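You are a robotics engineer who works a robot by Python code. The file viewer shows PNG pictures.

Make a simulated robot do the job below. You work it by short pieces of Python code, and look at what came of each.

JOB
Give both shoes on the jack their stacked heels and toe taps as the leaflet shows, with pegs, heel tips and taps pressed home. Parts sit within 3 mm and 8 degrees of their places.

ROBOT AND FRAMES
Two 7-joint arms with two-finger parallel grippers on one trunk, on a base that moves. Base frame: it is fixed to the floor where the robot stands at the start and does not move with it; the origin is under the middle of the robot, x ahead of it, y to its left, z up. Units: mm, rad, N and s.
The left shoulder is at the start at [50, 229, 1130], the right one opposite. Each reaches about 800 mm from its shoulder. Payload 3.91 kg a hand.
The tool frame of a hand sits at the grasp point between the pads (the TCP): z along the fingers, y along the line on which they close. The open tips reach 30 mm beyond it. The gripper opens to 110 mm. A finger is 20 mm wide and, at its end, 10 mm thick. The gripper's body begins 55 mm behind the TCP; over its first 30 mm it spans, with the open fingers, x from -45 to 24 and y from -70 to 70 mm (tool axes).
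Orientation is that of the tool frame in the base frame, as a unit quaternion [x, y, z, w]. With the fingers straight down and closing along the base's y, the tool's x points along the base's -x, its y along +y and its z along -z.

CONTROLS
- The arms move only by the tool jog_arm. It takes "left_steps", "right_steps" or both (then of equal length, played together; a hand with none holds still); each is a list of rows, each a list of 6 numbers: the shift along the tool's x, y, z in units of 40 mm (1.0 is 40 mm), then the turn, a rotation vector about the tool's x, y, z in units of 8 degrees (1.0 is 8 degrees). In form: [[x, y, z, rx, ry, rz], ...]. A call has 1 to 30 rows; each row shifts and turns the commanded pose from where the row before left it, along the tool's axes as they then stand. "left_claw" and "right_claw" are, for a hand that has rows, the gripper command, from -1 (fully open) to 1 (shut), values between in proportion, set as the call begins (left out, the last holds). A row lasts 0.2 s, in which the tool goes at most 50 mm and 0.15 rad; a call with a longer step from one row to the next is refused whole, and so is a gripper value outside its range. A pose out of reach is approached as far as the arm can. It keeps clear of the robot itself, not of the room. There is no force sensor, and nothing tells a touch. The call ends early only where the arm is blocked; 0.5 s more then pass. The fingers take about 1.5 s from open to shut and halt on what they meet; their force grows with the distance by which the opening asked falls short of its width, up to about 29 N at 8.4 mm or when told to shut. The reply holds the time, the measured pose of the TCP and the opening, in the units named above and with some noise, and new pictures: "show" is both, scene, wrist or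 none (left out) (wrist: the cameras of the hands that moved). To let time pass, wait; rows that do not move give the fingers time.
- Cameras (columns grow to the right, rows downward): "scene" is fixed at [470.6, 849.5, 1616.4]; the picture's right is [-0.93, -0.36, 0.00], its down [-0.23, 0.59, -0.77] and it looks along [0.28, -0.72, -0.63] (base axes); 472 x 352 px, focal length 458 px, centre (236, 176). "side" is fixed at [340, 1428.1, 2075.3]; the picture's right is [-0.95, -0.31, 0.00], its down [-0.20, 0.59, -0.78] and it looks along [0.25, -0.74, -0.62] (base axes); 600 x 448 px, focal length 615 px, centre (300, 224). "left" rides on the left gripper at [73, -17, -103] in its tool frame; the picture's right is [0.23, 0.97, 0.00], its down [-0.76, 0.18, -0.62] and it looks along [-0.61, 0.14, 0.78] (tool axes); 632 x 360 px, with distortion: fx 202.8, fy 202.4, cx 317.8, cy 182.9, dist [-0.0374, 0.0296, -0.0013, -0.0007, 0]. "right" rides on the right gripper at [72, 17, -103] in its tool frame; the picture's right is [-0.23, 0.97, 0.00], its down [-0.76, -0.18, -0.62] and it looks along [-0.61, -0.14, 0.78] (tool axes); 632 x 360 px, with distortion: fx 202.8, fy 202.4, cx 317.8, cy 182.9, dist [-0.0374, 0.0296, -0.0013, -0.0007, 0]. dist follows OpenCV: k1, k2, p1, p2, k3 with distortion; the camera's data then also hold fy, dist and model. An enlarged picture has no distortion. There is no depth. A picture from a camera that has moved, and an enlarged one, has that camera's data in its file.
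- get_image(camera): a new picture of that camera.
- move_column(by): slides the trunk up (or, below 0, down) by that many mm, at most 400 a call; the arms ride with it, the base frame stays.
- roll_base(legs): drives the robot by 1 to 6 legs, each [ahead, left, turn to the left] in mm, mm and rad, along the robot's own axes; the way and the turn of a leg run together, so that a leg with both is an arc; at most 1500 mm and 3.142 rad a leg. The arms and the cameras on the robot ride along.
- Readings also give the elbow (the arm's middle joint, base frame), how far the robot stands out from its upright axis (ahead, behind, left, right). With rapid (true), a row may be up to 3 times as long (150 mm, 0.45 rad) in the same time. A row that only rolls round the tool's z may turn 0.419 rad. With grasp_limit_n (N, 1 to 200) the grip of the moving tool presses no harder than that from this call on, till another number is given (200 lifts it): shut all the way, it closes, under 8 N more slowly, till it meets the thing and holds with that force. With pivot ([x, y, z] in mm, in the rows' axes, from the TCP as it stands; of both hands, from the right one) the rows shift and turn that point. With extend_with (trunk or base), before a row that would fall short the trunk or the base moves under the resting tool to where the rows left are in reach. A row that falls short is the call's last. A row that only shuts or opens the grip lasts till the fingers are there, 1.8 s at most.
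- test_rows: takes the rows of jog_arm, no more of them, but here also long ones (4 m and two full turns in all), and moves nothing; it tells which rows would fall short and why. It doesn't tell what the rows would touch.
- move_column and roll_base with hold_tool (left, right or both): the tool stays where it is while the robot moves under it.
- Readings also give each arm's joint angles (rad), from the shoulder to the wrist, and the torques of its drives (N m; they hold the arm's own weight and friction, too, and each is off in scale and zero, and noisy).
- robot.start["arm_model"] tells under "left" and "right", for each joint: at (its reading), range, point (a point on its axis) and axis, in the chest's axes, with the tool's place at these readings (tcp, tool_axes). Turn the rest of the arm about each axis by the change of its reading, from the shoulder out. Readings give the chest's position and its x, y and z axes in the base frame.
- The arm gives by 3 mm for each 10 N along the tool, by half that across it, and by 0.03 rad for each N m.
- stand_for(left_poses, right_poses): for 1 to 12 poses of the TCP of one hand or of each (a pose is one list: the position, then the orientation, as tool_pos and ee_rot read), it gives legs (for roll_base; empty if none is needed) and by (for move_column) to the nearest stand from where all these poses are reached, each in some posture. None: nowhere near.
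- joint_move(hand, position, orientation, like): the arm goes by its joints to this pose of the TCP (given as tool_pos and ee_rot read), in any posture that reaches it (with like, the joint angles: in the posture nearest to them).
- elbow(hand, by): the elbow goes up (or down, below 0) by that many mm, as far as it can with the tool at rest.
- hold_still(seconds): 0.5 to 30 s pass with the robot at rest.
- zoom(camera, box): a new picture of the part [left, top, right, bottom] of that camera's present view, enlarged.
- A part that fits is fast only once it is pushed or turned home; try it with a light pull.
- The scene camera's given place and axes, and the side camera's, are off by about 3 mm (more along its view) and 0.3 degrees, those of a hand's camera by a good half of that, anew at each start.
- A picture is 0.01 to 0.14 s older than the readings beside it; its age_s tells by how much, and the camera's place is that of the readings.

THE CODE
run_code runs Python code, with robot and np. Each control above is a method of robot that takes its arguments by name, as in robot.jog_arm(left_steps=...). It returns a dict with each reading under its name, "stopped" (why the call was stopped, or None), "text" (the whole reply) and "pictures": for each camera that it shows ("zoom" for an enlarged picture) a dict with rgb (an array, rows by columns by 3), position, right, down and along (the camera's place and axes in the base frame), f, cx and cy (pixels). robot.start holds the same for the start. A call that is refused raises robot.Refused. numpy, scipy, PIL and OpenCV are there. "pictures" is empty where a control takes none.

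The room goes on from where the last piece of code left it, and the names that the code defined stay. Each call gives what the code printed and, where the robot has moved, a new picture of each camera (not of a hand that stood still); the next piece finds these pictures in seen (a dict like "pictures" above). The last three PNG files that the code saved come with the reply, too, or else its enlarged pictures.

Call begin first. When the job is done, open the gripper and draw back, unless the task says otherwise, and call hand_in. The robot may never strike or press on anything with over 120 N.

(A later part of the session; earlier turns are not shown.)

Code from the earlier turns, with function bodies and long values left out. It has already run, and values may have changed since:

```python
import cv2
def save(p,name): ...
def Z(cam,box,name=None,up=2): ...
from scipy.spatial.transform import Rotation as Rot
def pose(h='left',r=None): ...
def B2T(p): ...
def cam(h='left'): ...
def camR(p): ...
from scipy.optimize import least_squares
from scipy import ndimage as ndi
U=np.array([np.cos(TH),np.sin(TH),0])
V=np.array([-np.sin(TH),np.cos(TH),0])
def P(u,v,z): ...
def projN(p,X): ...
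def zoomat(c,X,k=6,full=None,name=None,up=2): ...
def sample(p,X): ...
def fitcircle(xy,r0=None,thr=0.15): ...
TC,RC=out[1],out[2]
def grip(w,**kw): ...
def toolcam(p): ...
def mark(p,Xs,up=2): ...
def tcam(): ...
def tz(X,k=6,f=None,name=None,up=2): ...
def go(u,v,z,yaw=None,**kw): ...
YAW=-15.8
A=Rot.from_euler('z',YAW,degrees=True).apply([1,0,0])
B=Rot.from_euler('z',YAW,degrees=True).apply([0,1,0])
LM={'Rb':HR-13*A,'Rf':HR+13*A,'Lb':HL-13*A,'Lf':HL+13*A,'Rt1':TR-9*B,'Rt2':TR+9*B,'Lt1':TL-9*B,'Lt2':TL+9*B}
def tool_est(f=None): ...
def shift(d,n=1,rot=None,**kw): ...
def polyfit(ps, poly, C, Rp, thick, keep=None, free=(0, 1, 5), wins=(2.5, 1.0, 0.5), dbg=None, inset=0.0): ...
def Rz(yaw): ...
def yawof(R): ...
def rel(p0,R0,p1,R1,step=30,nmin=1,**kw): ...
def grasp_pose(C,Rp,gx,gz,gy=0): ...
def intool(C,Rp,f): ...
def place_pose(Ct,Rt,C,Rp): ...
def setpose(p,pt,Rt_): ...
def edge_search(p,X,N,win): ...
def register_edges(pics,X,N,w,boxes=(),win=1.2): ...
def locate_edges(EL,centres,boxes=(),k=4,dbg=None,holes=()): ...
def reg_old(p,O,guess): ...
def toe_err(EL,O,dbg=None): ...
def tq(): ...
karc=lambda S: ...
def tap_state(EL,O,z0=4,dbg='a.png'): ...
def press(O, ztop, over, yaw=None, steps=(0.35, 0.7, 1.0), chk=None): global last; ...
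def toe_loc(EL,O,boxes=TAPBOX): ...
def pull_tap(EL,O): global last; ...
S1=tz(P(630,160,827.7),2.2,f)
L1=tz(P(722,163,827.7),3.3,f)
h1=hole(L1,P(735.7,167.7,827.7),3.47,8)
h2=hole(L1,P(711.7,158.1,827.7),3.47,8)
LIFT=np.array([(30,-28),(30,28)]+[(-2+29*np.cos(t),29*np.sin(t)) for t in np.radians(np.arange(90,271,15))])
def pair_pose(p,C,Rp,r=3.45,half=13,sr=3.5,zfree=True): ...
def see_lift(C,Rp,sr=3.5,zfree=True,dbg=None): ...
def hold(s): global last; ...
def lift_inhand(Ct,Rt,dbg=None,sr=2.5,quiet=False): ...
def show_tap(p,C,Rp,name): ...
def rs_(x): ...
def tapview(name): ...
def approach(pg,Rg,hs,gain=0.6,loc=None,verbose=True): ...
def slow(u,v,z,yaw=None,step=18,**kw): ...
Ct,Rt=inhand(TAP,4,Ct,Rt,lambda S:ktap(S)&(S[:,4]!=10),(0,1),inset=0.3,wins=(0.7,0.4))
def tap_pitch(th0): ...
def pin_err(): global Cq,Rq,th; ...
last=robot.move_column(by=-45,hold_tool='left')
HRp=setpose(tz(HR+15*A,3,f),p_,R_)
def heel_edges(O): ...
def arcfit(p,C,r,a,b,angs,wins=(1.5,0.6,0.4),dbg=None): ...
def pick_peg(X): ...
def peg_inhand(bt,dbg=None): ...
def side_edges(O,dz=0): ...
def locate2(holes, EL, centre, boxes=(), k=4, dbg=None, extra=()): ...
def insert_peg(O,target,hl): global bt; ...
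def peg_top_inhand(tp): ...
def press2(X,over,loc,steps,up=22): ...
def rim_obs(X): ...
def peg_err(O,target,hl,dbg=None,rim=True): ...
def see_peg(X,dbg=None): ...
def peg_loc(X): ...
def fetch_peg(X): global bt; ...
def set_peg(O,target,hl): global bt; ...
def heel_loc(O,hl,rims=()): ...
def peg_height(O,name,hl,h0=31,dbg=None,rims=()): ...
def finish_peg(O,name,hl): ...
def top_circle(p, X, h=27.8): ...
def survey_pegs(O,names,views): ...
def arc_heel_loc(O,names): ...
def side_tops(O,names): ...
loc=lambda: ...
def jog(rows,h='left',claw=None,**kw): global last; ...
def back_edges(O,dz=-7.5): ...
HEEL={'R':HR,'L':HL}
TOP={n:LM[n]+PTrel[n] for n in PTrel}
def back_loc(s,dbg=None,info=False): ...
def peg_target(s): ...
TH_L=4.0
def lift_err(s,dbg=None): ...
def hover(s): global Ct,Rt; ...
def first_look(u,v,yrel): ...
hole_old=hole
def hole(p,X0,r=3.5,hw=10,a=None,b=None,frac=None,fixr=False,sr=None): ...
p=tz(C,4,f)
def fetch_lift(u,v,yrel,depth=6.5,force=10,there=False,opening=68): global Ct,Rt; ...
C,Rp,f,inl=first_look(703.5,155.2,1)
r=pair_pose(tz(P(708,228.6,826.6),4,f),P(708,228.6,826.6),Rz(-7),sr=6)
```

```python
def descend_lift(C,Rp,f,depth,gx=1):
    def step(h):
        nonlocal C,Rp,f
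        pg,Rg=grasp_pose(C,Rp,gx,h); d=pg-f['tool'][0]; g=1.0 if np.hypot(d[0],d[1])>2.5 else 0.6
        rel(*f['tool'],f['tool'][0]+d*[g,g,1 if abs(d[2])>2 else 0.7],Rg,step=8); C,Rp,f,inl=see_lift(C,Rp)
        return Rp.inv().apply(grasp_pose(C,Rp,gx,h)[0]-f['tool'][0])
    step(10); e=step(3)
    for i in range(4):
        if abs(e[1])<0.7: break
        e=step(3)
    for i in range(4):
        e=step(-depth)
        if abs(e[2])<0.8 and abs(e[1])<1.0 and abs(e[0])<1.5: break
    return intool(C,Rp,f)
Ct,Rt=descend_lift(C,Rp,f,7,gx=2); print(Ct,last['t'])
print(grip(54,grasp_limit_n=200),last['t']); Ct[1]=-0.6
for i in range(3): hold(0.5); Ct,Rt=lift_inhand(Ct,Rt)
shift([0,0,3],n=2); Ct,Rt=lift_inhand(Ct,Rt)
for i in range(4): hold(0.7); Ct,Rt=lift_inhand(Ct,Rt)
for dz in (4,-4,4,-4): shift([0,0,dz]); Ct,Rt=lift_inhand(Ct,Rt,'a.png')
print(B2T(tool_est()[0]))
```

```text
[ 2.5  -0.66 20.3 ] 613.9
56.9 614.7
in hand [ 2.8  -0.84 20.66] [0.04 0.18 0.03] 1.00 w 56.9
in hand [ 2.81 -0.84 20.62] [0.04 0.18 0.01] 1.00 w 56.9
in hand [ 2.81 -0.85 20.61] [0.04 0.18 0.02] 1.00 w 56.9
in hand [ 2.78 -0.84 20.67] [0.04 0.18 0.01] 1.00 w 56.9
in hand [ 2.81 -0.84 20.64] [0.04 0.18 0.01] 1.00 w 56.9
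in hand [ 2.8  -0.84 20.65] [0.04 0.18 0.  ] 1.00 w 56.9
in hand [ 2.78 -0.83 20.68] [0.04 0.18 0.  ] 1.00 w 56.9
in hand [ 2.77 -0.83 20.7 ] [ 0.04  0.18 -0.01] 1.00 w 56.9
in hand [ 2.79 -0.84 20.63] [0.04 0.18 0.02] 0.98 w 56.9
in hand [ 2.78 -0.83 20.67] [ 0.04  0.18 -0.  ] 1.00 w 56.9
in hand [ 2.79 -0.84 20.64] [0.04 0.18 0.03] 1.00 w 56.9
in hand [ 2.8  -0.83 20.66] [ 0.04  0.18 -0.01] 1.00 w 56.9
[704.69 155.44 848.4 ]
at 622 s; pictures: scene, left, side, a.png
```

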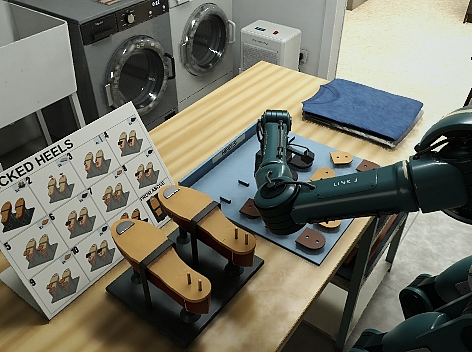

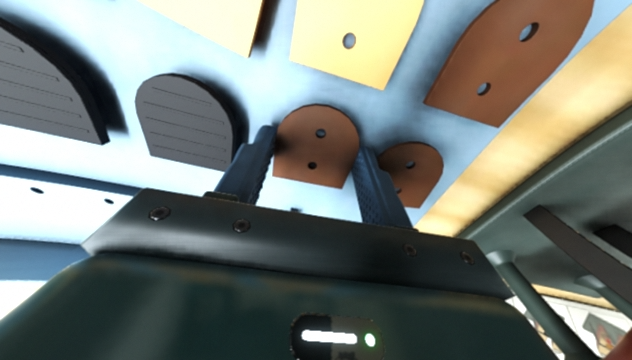

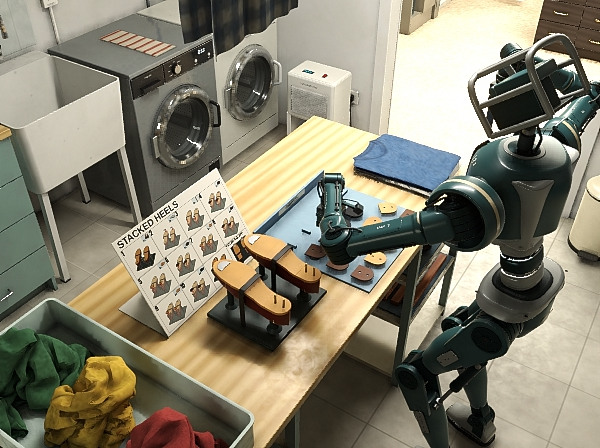

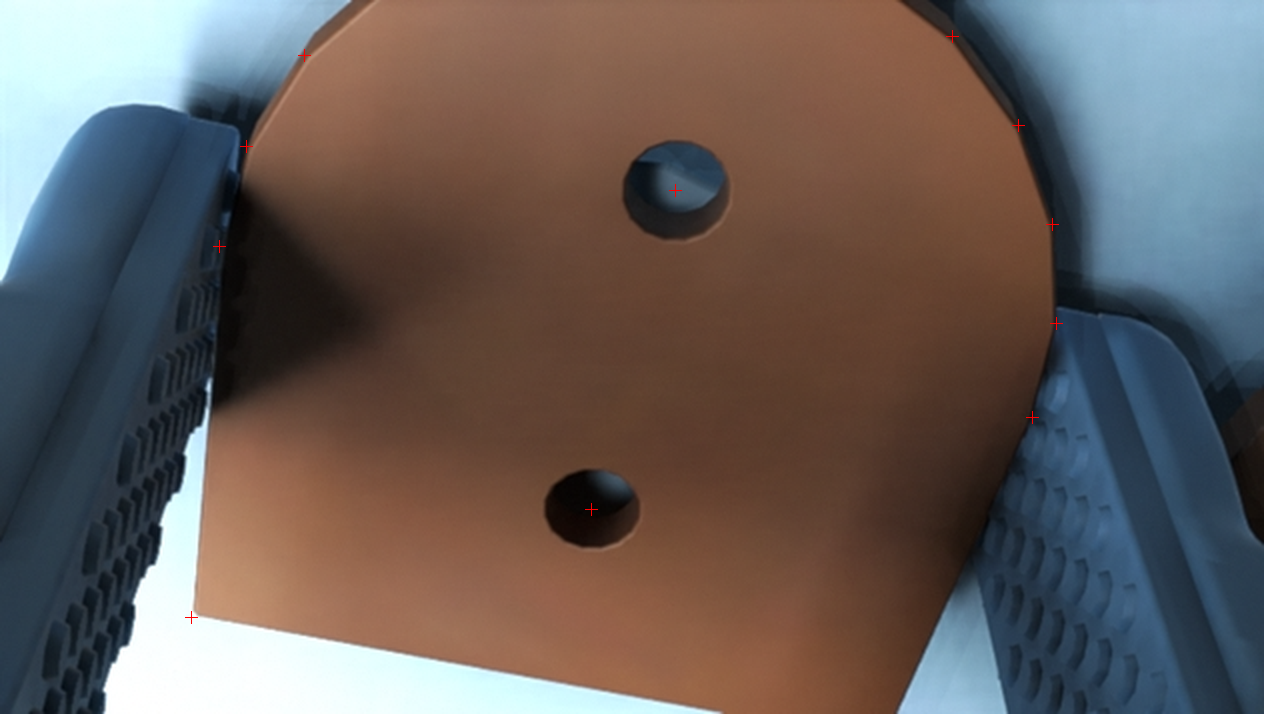

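```python
for dz in (10,20):
    shift([0,0,dz],n=3); Ct,Rt=lift_inhand(Ct,Rt)
p,R=pose(); rel(p,R,np.r_[p[:2],1012],R,step=20); Ct,Rt=lift_inhand(Ct,Rt)
d=hover('R'); lift_err('R','a.png'); Ct,Rt=lift_inhand(Ct,Rt,'b.png')
```

```text
in hand [ 2.75 -0.84 20.7 ] [0.04 0.18 0.04] 0.98 w 56.9
in hand [ 2.67 -0.8  20.96] [0.04 0.18 0.02] 0.95 w 56.9
in hand [ 2.55 -0.76 21.2 ] [0.04 0.18 0.06] 0.97 w 56.9
in hand [ 2.4  -0.76 21.33] [0.04 0.18 0.15] 0.90 w 56.9
  underside rel [ 0.75  0.34 44.79] rot [-0.02  0.14 -0.07] (32, array([ 0.12, -0.41,  0.03])) [6.77 7.01]
  underside rel [ 0.58 -0.54 35.57] rot [-0.07 -0.03 -0.04] (35, array([ 0.18, -0.12,  0.03])) [6.37 6.86]
  underside rel [ 0.09 -0.42 31.33] rot [-0.1   0.06 -0.08] (36, array([0.62, 1.04, 0.04])) [6.43 6.8 ]
  underside rel [ 0.12 -0.41 31.35] rot [-0.1   0.06 -0.08] (33, array([0.65, 1.05, 0.06])) [6.43 6.8 ]
in hand [ 2.65 -0.84 20.83] [0.04 0.18 0.06] 0.90 w 56.9
at 631 s; pictures: scene, left, side, a.png, b.png
```

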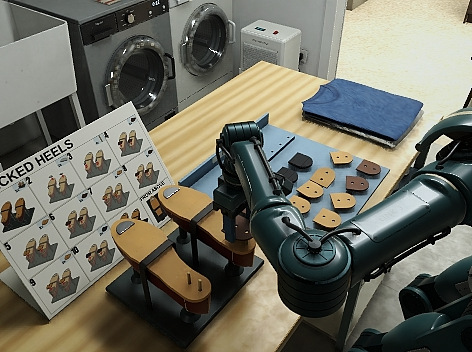

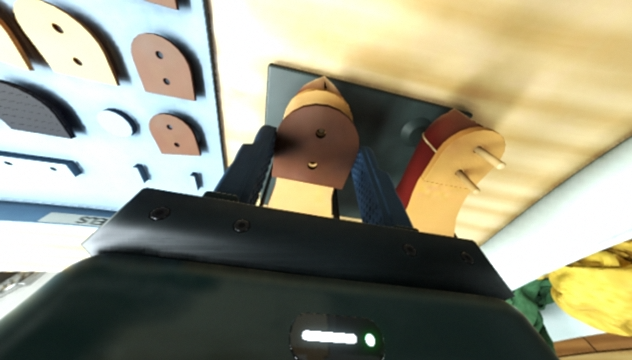

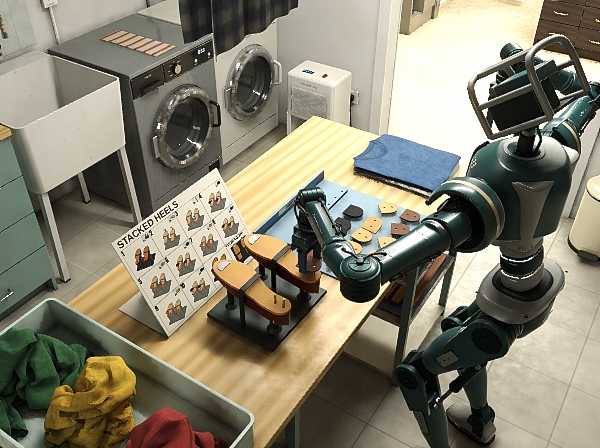

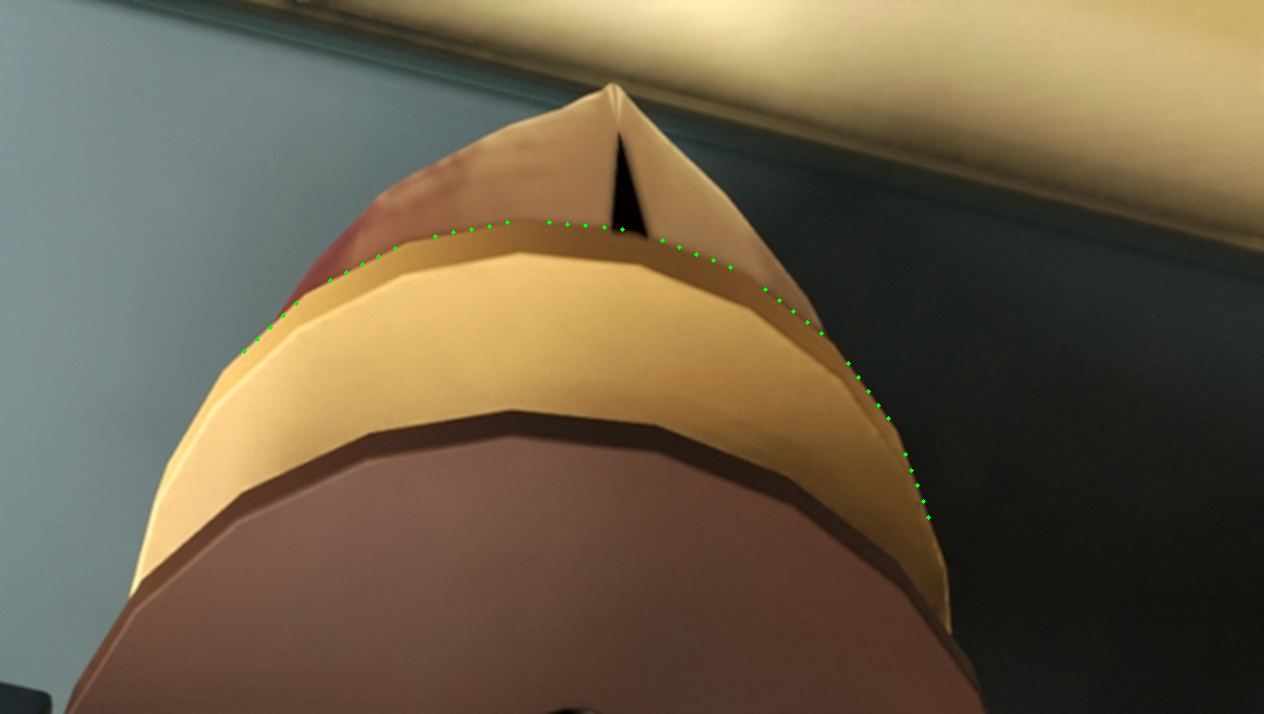

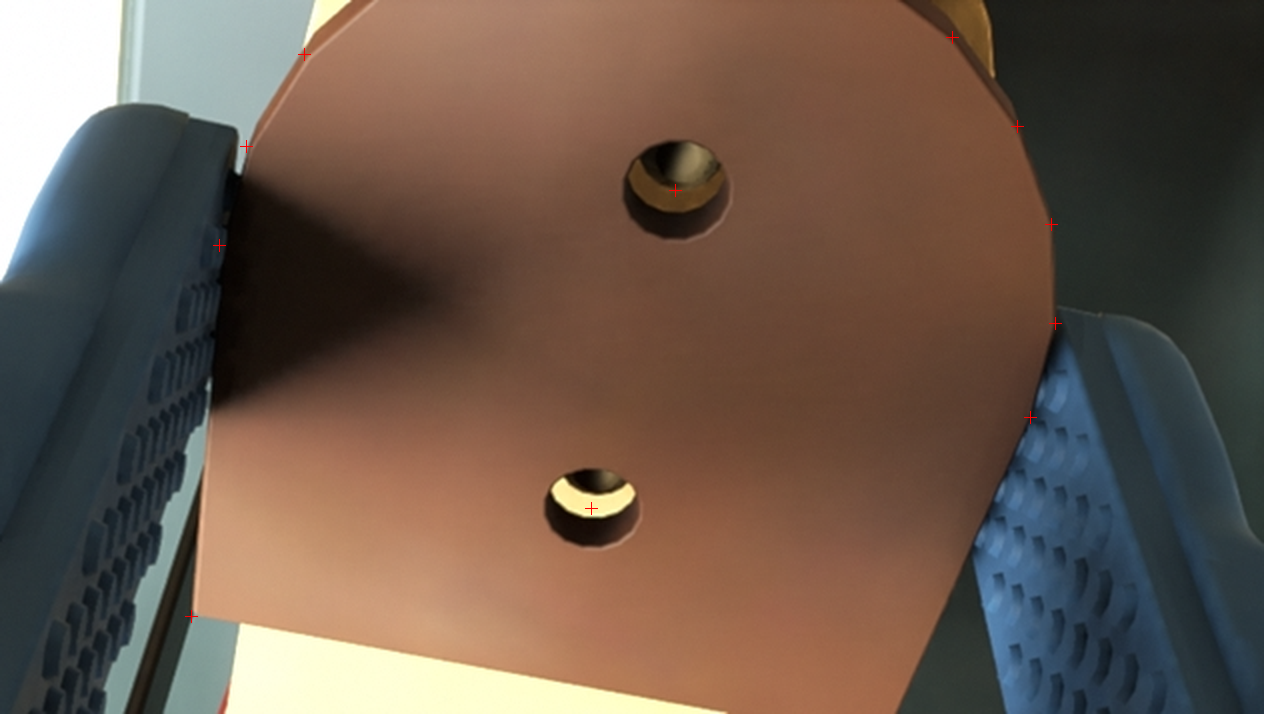

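```python
def lift_check(quiet=True):
    f=toolcam(cam()); p=toolcam(zoomat('left',Ct,5,f)); r=pair_pose(p,Ct,Rt,sr=2.5,zfree=False)
    if r is None: save(p,'a.png'); raise RuntimeError('lift not in hand, w=%s'%last['left_grip_width'])
    return r
def thread(s,k):
    d,rv=lift_err(s); zc=d[2]; t0=tq()
    zend=4*k+(27.5-Ct[2]-TH_L)+1.5
    zs=[28.6,26.2]+[z for z in np.arange(22,zend+2,-5.0)]+[zend]
    for i,zt in enumerate(zs):
        lat=[0,0] if i<1 else [-0.4*d[0],-0.4*d[1]]
        shift([lat[0],lat[1],zt-zc],n=2); zc=zt; d,rv=lift_err(s); dq=tq()-t0
        if d[2]-zt>1.8 or dq[2]<-1.3: print('BLOCKED',dq); return False
    return True
def see_stack(s,k,dbg='a.png'):
    # after release: top layer pose and peg tops
    O=HEEL[s]; p,R,info=back_loc(s,None,True); pic=setpose(tz(O+[0,0,4*k+8],4.5),p,R)
    far=lambda S:(S[:,2]>-0.2)
    C,Rp,e,inl=polyfit(pic,LIFT,O+[0,0,4*k+4],Rz(YAW),0,keep=None,free=(0,1,2,5),wins=(0.9,0.5,0.3))
    d=C-O; print('layer',k,'top rel',np.array([d@A,d@B,d[2]]),'yaw %.2f'%(yawof(Rp)-YAW),'%.2f'%inl,info)
    marks=[C+Rp.apply([x,y,0]) for x,y in LIFT]
    pic6=setpose(tz(O+[0,0,26],6),p,R)
    for n in (s+'b',s+'f'):
        t=arcfit(pic6,TOP[n],3.0,A,B,np.arange(-80,81,5),wins=(1.0,0.4,0.3))
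        if t and t[1]>0.75: TOP[n]=t[0]; dd=t[0]-LM[n]; print('   ',n,np.array([dd@A,dd@B]),'%.2f'%t[1],end='')
        marks.append(TOP[n])
    print(); save(mark(pic,marks),dbg); return d
def release(s,k):
    grip(66); shift([0,0,14],n=3); p,R=pose(); u,v,_=B2T(HEEL[s]); go(u+8,v,992,claw=1-2*90/110); return see_stack(s,k)
Ct=np.array([2.79,-0.84,20.65])
if thread('R',0): release('R',0)
```

```text
underside rel [-0.29 -0.5  32.01] rot [-0.1   0.06  0.01] (35, array([0.63, 1.03, 0.04])) [6.43 6.8 ]
  underside rel [-0.42 -0.01 28.74] rot [-0.08  0.05 -0.02] (31, array([ 0.29, -0.46,  0.05])) [6.19 6.8 ]
  underside rel [-0.95  0.25 26.99] rot [-0.02  0.    0.  ] (36, array([-0.02, -0.85, -0.02])) [6.3  6.83]
  underside rel [-0.59 -0.31 23.45] rot [-0.07  0.   -0.  ] (36, array([-0.76,  0.13, -0.04])) [6.34 6.85]
  underside rel [ 0.05 -0.34 17.25] rot [-0.02  0.01  0.06] (29, array([-0.51, -0.1 ,  0.01])) [6.31 6.84]
  underside rel [-0.05 -0.27 12.21] rot [0.02 0.09 0.01] (31, array([0.07, 0.17, 0.02])) [6.25 6.72]
  underside rel [0.27 0.13 7.64] rot [-0.11  0.06  0.04] (34, array([-0.93,  0.18, -0.04])) [6.31 6.83]
  underside rel [ 0.25 -0.1   4.98] rot [-0.08  0.01  0.02] (35, array([-0.43, -0.11, -0.03])) [6.28 6.8 ]
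layer 0 top rel [-0.16 -0.21  3.41] yaw -1.16 0.86 (31, array([ 0.03, -0.16, -0.  ]))
    Rb [ 0.23 -0.21] 0.94    Rf [-0.08 -0.57] 0.91
at 639 s; pictures: scene, left, side, a.png
```

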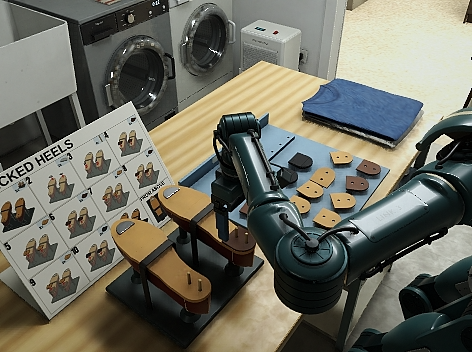

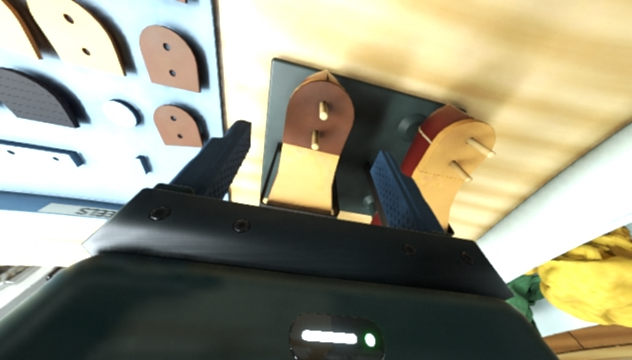

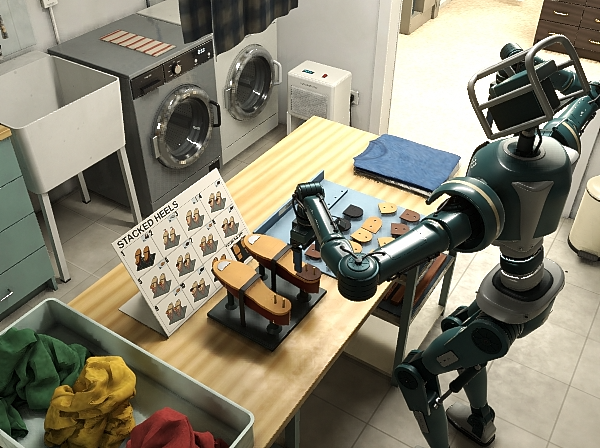

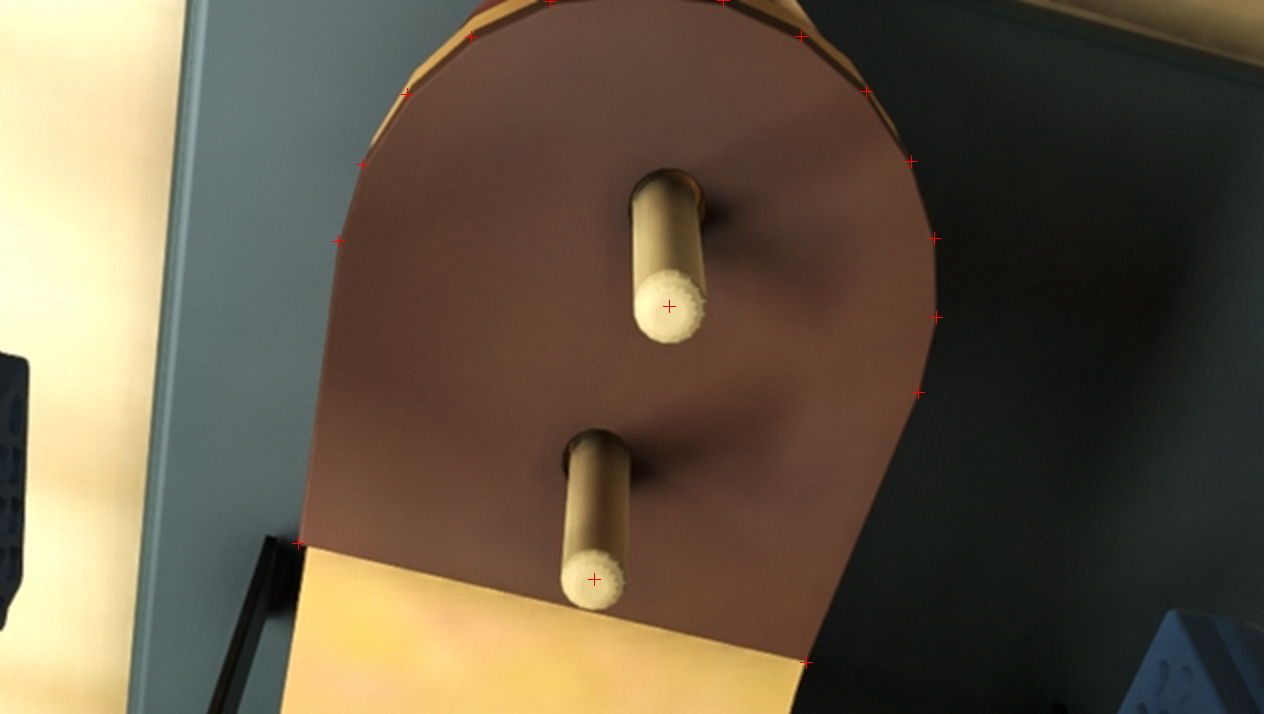

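```python
def fetch_lift(u,v,yrel,depth=7,there=False,opening=68):
    global Ct,Rt
    p=B2T(pose()[0])
    if not there:
        if p[2]<1005: go(p[0],p[1],1015)
        go(u,v,1010,yrel-15,claw=1-2*opening/110,grasp_limit_n=200)
    go(u,v,885,yrel-15,claw=1-2*opening/110)
    C,Rp,f,inl=first_look(u,v,yrel); print('lift at',B2T(C),'yaw %.1f'%(yawof(Rp)+15))
    assert abs(C[2]-826.6)<3.5
    Ct,Rt=descend_lift(C,Rp,f,depth,gx=2); print('before grip',Ct)
    grip(54,grasp_limit_n=200); hold(0.6); assert last['left_grip_width']>55
    Ct[1]=-0.6; Ct,Rt=lift_inhand(Ct,Rt)
    for dz in (3,10,20):
        shift([0,0,dz],n=2); r=lift_check(); print(dz,r[0]-Ct,'L %.2f'%r[2],'w',last['left_grip_width'])
        assert last['left_grip_width']>55
    p,R=pose(); rel(p,R,np.r_[p[:2],1012],R,step=20)
    r=lift_check(); print('up',r[0]-Ct,'L %.2f'%r[2],'w',last['left_grip_width'])
def hover(s):
    global Ct,Rt
    M,Rm=peg_target(s); pg,Rg=place_pose(Ct,Rt,M+[0,0,TH_L],Rm)
    rel(*pose(),np.r_[pg[:2],1012],Rg,step=22); assert last['left_grip_width']>55
    r=lift_check(); print('over shoe',r[0]-Ct,'L %.2f'%r[2],'%.2f'%r[3],'w',last['left_grip_width']); assert np.linalg.norm(r[0]-Ct)<1.0 and abs(r[2]-26)<0.35
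    rel(*tool_est(),pg+[0,0,44],Rg,step=10); d,rv=lift_err(s)
    shift([-0.7*d[0],-0.7*d[1],35-d[2]],n=2,rot=0.6*rv); d,rv=lift_err(s)
    shift([-0.6*d[0],-0.6*d[1],31.8-d[2]],n=2,rot=0.5*rv); d,rv=lift_err(s)
    for i in range(5):
        if np.hypot(d[0],d[1])<0.6: break
        shift([-0.6*d[0],-0.6*d[1],0]); d,rv=lift_err(s)
    return d
def thread(s,k):
    d,rv=lift_err(s); zc=d[2]; t0=tq()
    zend=4*k+(27.5-Ct[2]-TH_L)+1.5
    zs=[z for z in [28.6,26.2]+list(np.arange(22,0,-5.0)) if z>zend+1.5]+[zend]
    for i,zt in enumerate(zs):
        lat=[0,0] if i<1 else [-0.4*d[0],-0.4*d[1]]
        shift([lat[0],lat[1],zt-zc],n=2); zc=zt; d,rv=lift_err(s); dq=tq()-t0
        if d[2]-zt>1.8 or dq[2]<-1.3: print('BLOCKED',dq); return False
    return True
fetch_lift(707.6,229,8)
```

```text
lift at [707.63 229.11 825.78] yaw 8.1
before grip [ 1.98 -0.6  19.89]
in hand [ 2.06 -0.85 19.86] [-0.51 -0.08 -0.02] 0.98 w 57.1
3 [-0.01  0.   -0.  ] L 26.02 w 57.4
10 [-0. -0.  0.] L 25.94 w 57.4
20 [ 0.04 -0.01  0.  ] L 25.92 w 57.4
up [0.04 0.   0.  ] L 25.86 w 57.4
at 651 s; pictures: scene, left, side, 1976_zoom.png, 1979_zoom.png, 1982_zoom.png
```

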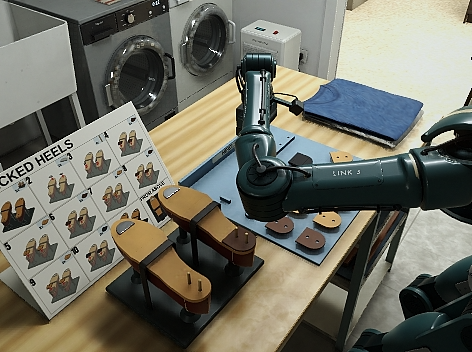

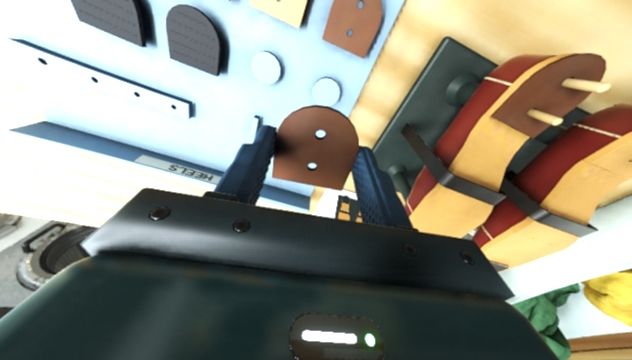

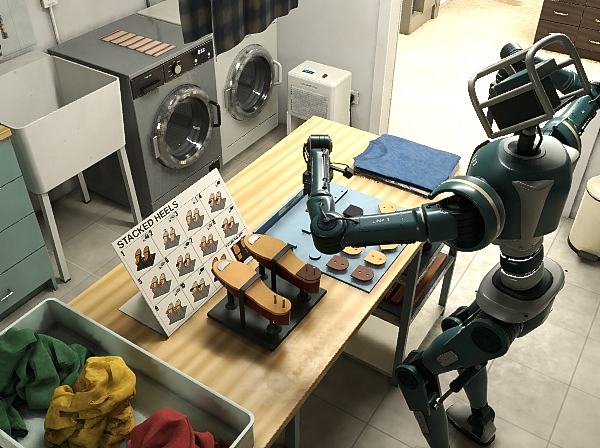

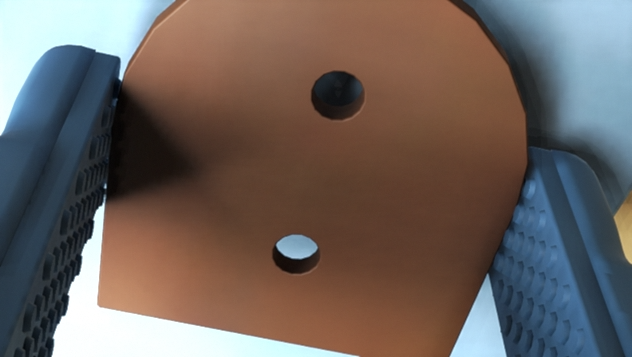

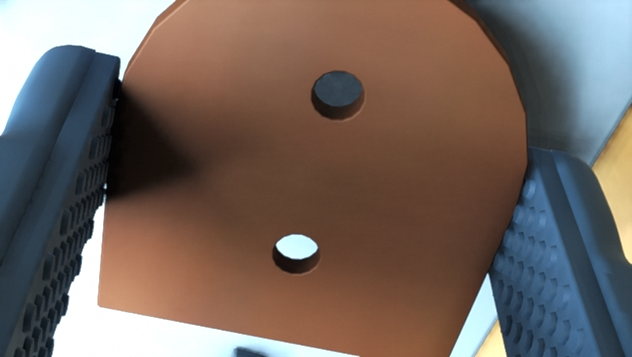

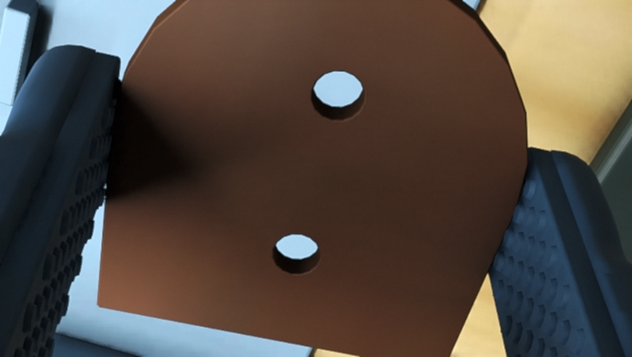

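```python
d=hover('L'); tz(HEEL['L']+[0,0,30],4.5,None,'a.png'); print({k:np.round([(TOP[k]-LM[k])@A,(TOP[k]-LM[k])@B],2) for k in TOP})
```

```text
over shoe [-0.04 -0.01  0.  ] L 25.86 0.85 w 57.4
  underside rel [ 0.71 -1.45 43.72] rot [-0.39  0.17  0.13] (34, array([-0.15, -0.37, -0.  ])) [4.82 7.16]
  underside rel [-0.19 -0.43 35.29] rot [-0.38  0.28  0.15] (34, array([ 0.03, -0.73, -0.02])) [4.81 7.29]
  underside rel [ 0.92  0.21 31.65] rot [-0.09 -0.27  0.19] (33, array([-0.26, -0.6 , -0.01])) [4.62 6.98]
  underside rel [ 0.7   0.21 31.51] rot [-0.1  -0.27  0.18] (34, array([-0.22, -0.57, -0.  ])) [4.96 7.21]
  underside rel [ 0.21 -0.21 31.56] rot [-0.1  -0.29  0.15] (36, array([ 0.76, -0.27,  0.04])) [4.56 7.1 ]
{'Rb': array([ 0.23, -0.21]), 'Rf': array([-0.08, -0.57]), 'Lb': array([-1.08, -0.07]), 'Lf': array([0.02, 0.04])}
at 658 s; pictures: scene, left, side, a.png
```

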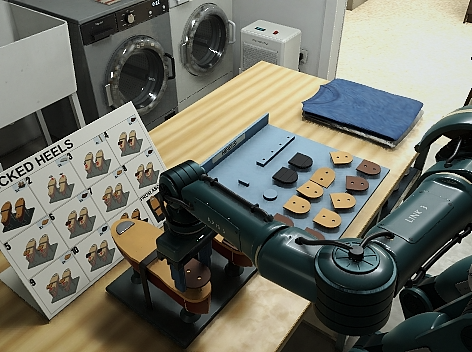

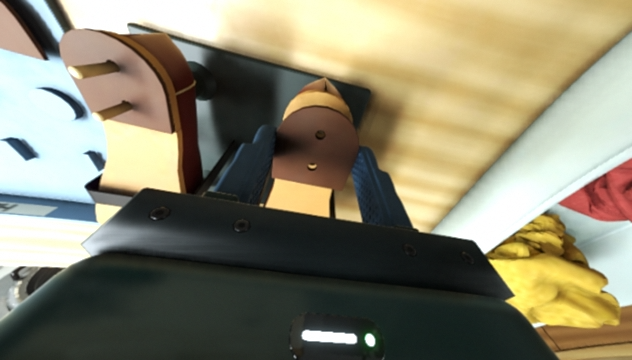

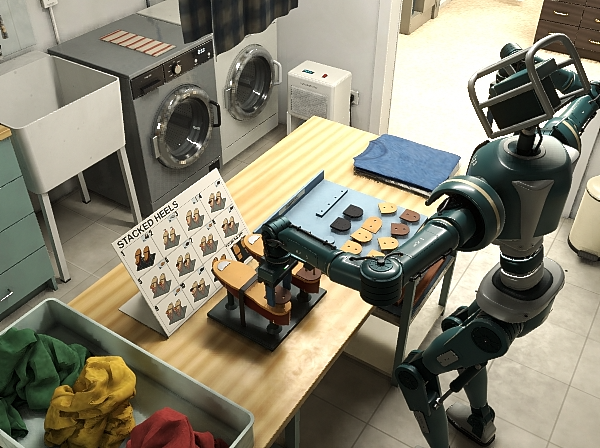

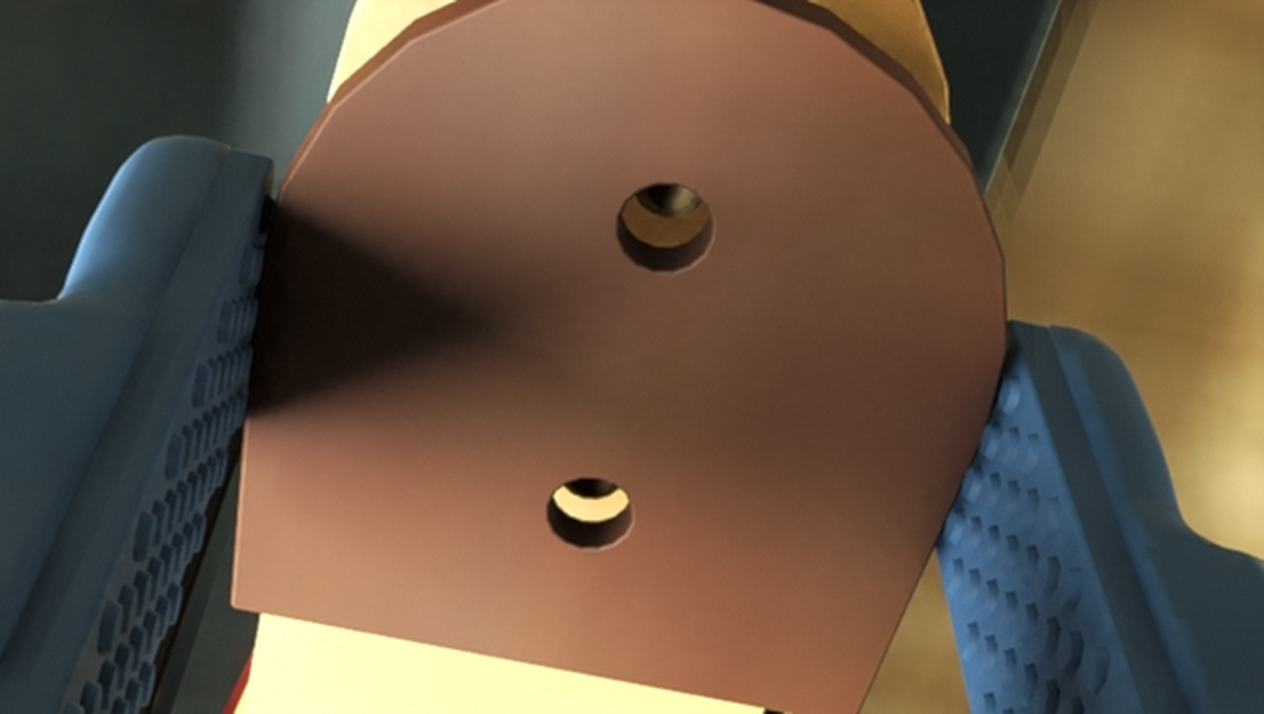

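```python
if thread('L',0): release('L',0)
else: tz(HEEL['L']+[0,0,30],4.5,None,'a.png')
```

```text
underside rel [ 0.21 -0.21 31.56] rot [-0.1  -0.29  0.15] (35, array([ 0.75, -0.27,  0.04])) [4.56 7.1 ]
  underside rel [-0.28 -0.28 29.51] rot [-0.2  -0.32  0.26] (35, array([ 0.03,  0.81, -0.02])) [4.39 6.83]
  underside rel [-0.13  0.2  25.84] rot [-0.11 -0.33  0.13] (34, array([ 0.03, -1.3 ,  0.02])) [4.63 7.  ]
  underside rel [-0.35  0.2  22.42] rot [-0.16 -0.31  0.16] (34, array([-0.43, -0.86, -0.03])) [4.64 7.07]
  underside rel [-0.28  0.16 16.58] rot [-0.15 -0.34  0.2 ] (34, array([ 0.13, -0.22,  0.01])) [4.72 7.14]
  underside rel [-0.09  0.23 11.31] rot [-0.1  -0.27  0.2 ] (33, array([-0.36,  0.01, -0.02])) [4.64 6.82]
  underside rel [-0.14  0.16  6.39] rot [-0.15 -0.2   0.21] (34, array([-0.2 , -0.29, -0.03])) [4.7  6.96]
  underside rel [-0.25  0.08  6.12] rot [-0.18 -0.31  0.18] (34, array([ 0.29, -0.36, -0.02])) [4.68 6.97]
layer 0 top rel [-0.34  0.02  4.58] yaw 0.47 0.90 (32, array([-0.15,  0.37, -0.01]))
    Lb [-0.87 -0.22] 0.97    Lf [-0.99  0.04] 0.91
at 665 s; pictures: scene, left, side, a.png
```

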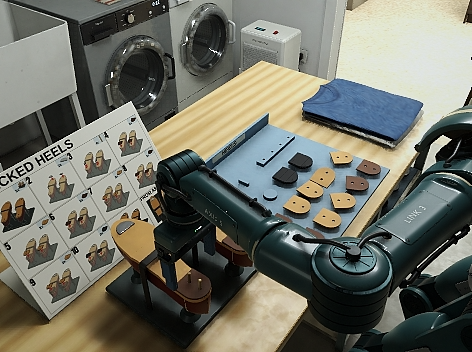

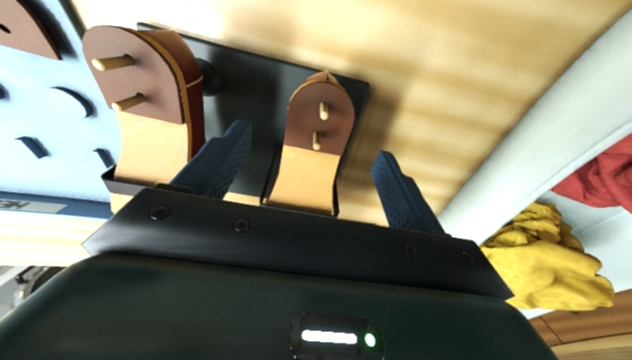

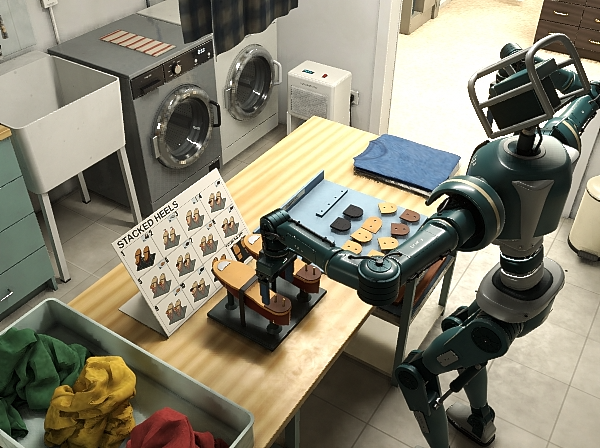

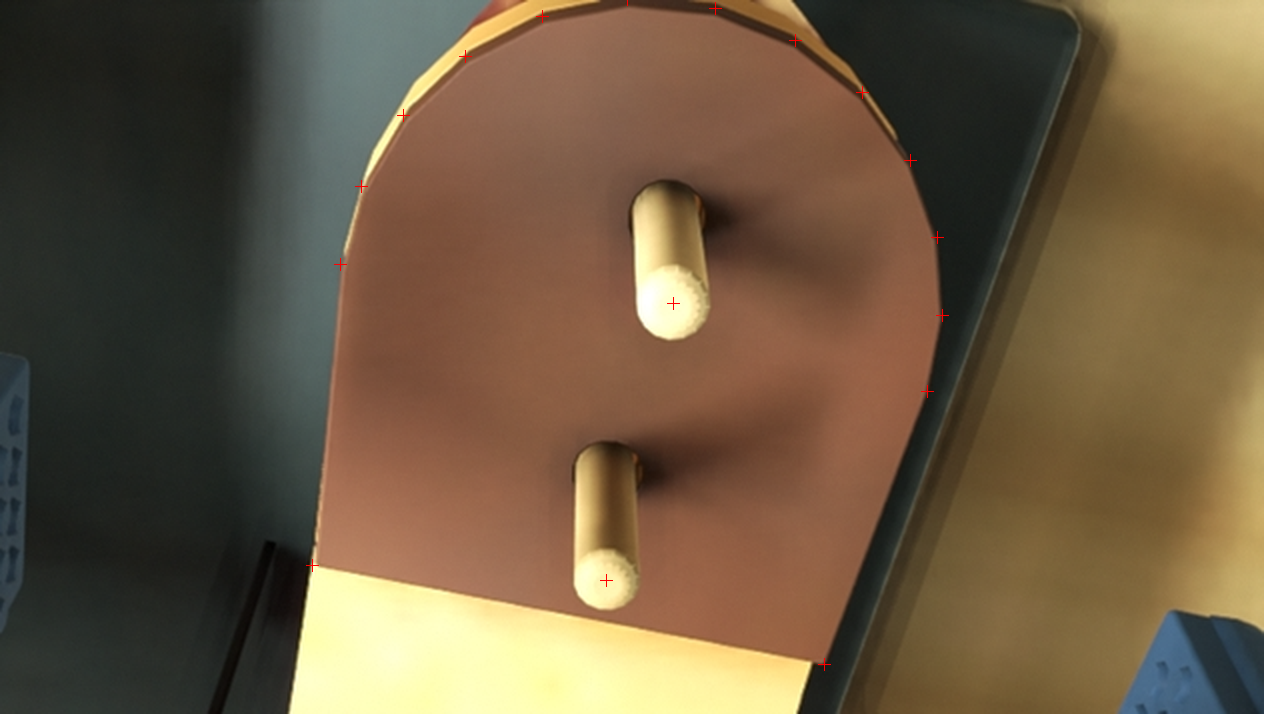

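```python
fetch_lift(622,154.1,1); d=hover('R'); tz(HEEL['R']+[0,0,30],4.5,None,'a.png')
```

```text
lift at [624.31 152.53 826.59] yaw 1.1
before grip [ 2.34  0.18 20.98]
in hand [ 2.61 -0.85 20.7 ] [ 0.35  0.04 -0.21] 1.00 w 57.3
3 [-0.01 -0.01 -0.  ] L 26.00 w 57.3
10 [ 0.01 -0.03 -0.  ] L 25.94 w 57.3
20 [-0.   -0.03 -0.  ] L 26.00 w 57.3
up [-0.02 -0.01 -0.  ] L 25.94 w 57.3
over shoe [-0.02 -0.04 -0.  ] L 25.99 0.92 w 57.3
  underside rel [ 1.58 -0.08 42.94] rot [ 0.03  0.06 -0.49] (35, array([-0.11, -0.6 , -0.02])) [6.62 6.81]
  underside rel [ 0.4   0.06 34.99] rot [-0.04  0.05  0.06] (34, array([-1.08, -1.01, -0.08])) [6.28 7.04]
  underside rel [ 0.11 -0.47 31.88] rot [0.07 0.   0.04] (18, array([-1.02,  0.68, -0.08])) [6.39 6.82]
at 684 s; pictures: scene, left, side, a.png
```

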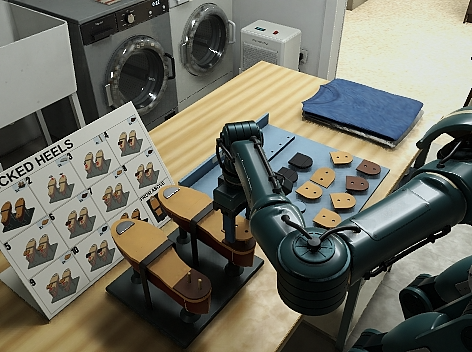

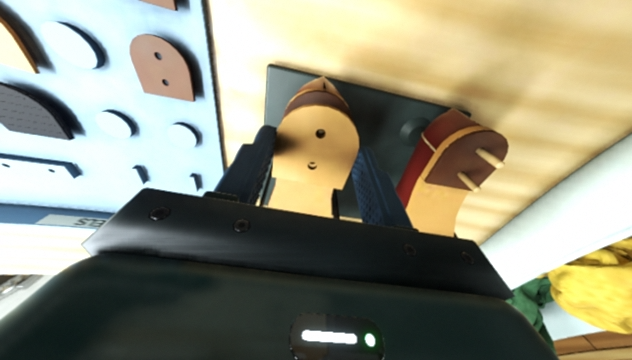

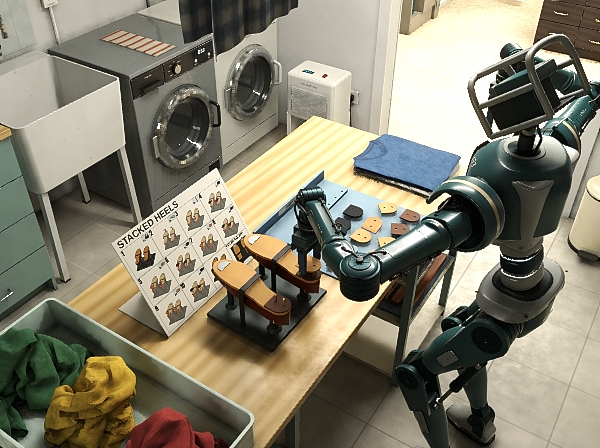

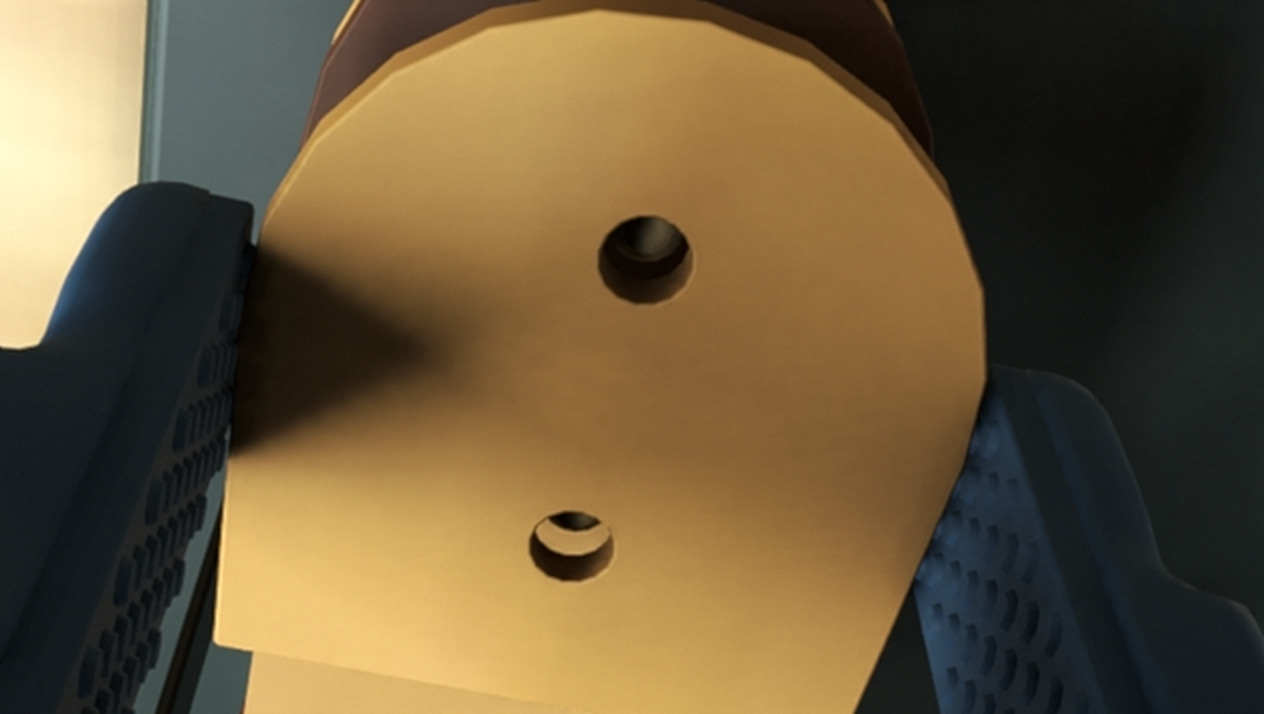

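```python
for i in range(3): lift_err('R','a.png')
```

```text
  underside rel [ 0.24 -0.6  31.88] rot [0.07 0.   0.04] (14, array([-0.93,  0.52, -0.07])) [6.39 6.82]
  underside rel [ 0.14 -0.48 31.88] rot [0.07 0.   0.04] (15, array([-0.99,  0.66, -0.07])) [6.39 6.82]
  underside rel [ 0.12 -0.49 31.88] rot [0.07 0.   0.04] (16, array([-1.01,  0.66, -0.08])) [6.39 6.82]
at 684 s; pictures: a.png
```

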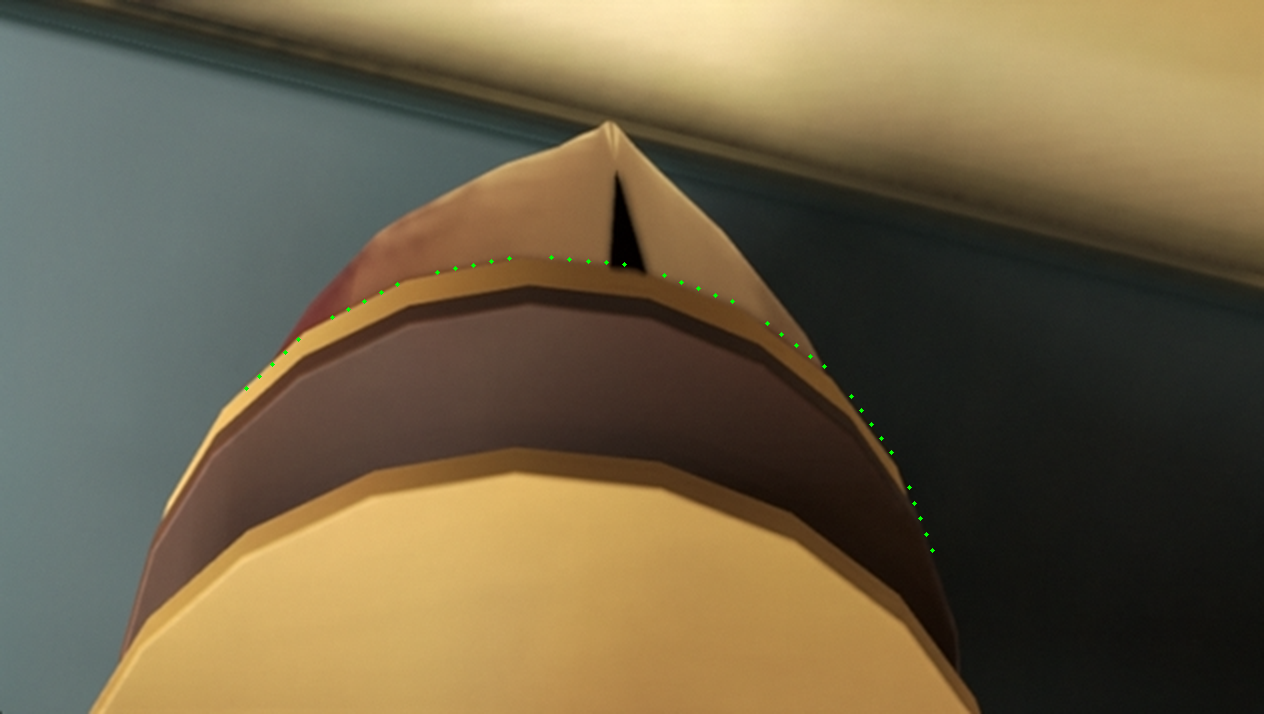

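```python
def back_loc(s,dbg=None,info=False):
    O=HEEL[s]; f=tcam(); p0,R0=tool_est(f); pic=tz(O-24*A-[0,0,7],6,f); X,N=back_edges(O)
    def run(x,wins):
        for win in wins:
            R=Rot.from_rotvec(x[3:])*R0; q=setpose(pic,p0+x[:3],R); Q,ok=edge_search(q,X,N,win)
            if ok.sum()<5: return 0,x
            dd=(R*RC).inv().apply(Q[ok]-q['position'])
            def err(x):
                R=Rot.from_rotvec(x[3:])*R0; c=p0+x[:3]+R.apply(TC); d=(R*RC).apply(dd); Y=c+d*((X[ok,2]-c[2])/d[:,2])[:,None]; return ((Y-X[ok])*N[ok]).sum(1)
            s_=least_squares(lambda x:np.r_[(lambda e:np.sign(e)*np.sqrt(np.log1p((e/0.12)**2))*0.6)(err(x)),x[:2]/0.7,x[2]/0.25,x[3:]/0.0005],x,x_scale=[1,1,1,.003,.003,.003]); x=s_.x
        return int((np.abs(err(x))<0.15).sum()),x
    n,x=run(np.zeros(6),(1.0,0.45,0.3))
    if n<30:
        for a_,b_ in [(0,0),(0,1),(0,-1),(1,0),(-1,0),(1,1),(1,-1),(-1,1),(-1,-1),(0,2),(0,-2)]:
            n2,x2=run(np.r_[0.9*a_,0.9*b_,0,0,0,0],(0.6,0.45,0.3))
            if n2>n: n,x=n2,x2
            if n>=32: break
    R=Rot.from_rotvec(x[3:])*R0
    if dbg:
        q=setpose(pic,p0+x[:3],R); im=mark(q,[])
        for Y in X: cv2.circle(im,tuple(int(round(a)) for a in projN(q,Y)*2-0.5),2,(0,255,0),-1)
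        save(im,dbg)
    return (p0+x[:3],R,(n,np.round(x[:3],2))) if info else (p0+x[:3],R)
for i in range(2): lift_err('R','a.png')
```

```text
underside rel [ 0.02 -0.37 31.91] rot [ 0.06 -0.    0.04] (31, array([-1.07,  0.8 , -0.05])) [6.39 6.82]
  underside rel [ 0.01 -0.35 31.91] rot [ 0.06 -0.    0.04] (35, array([-1.08,  0.82, -0.04])) [6.39 6.82]
at 684 s; pictures: a.png
```

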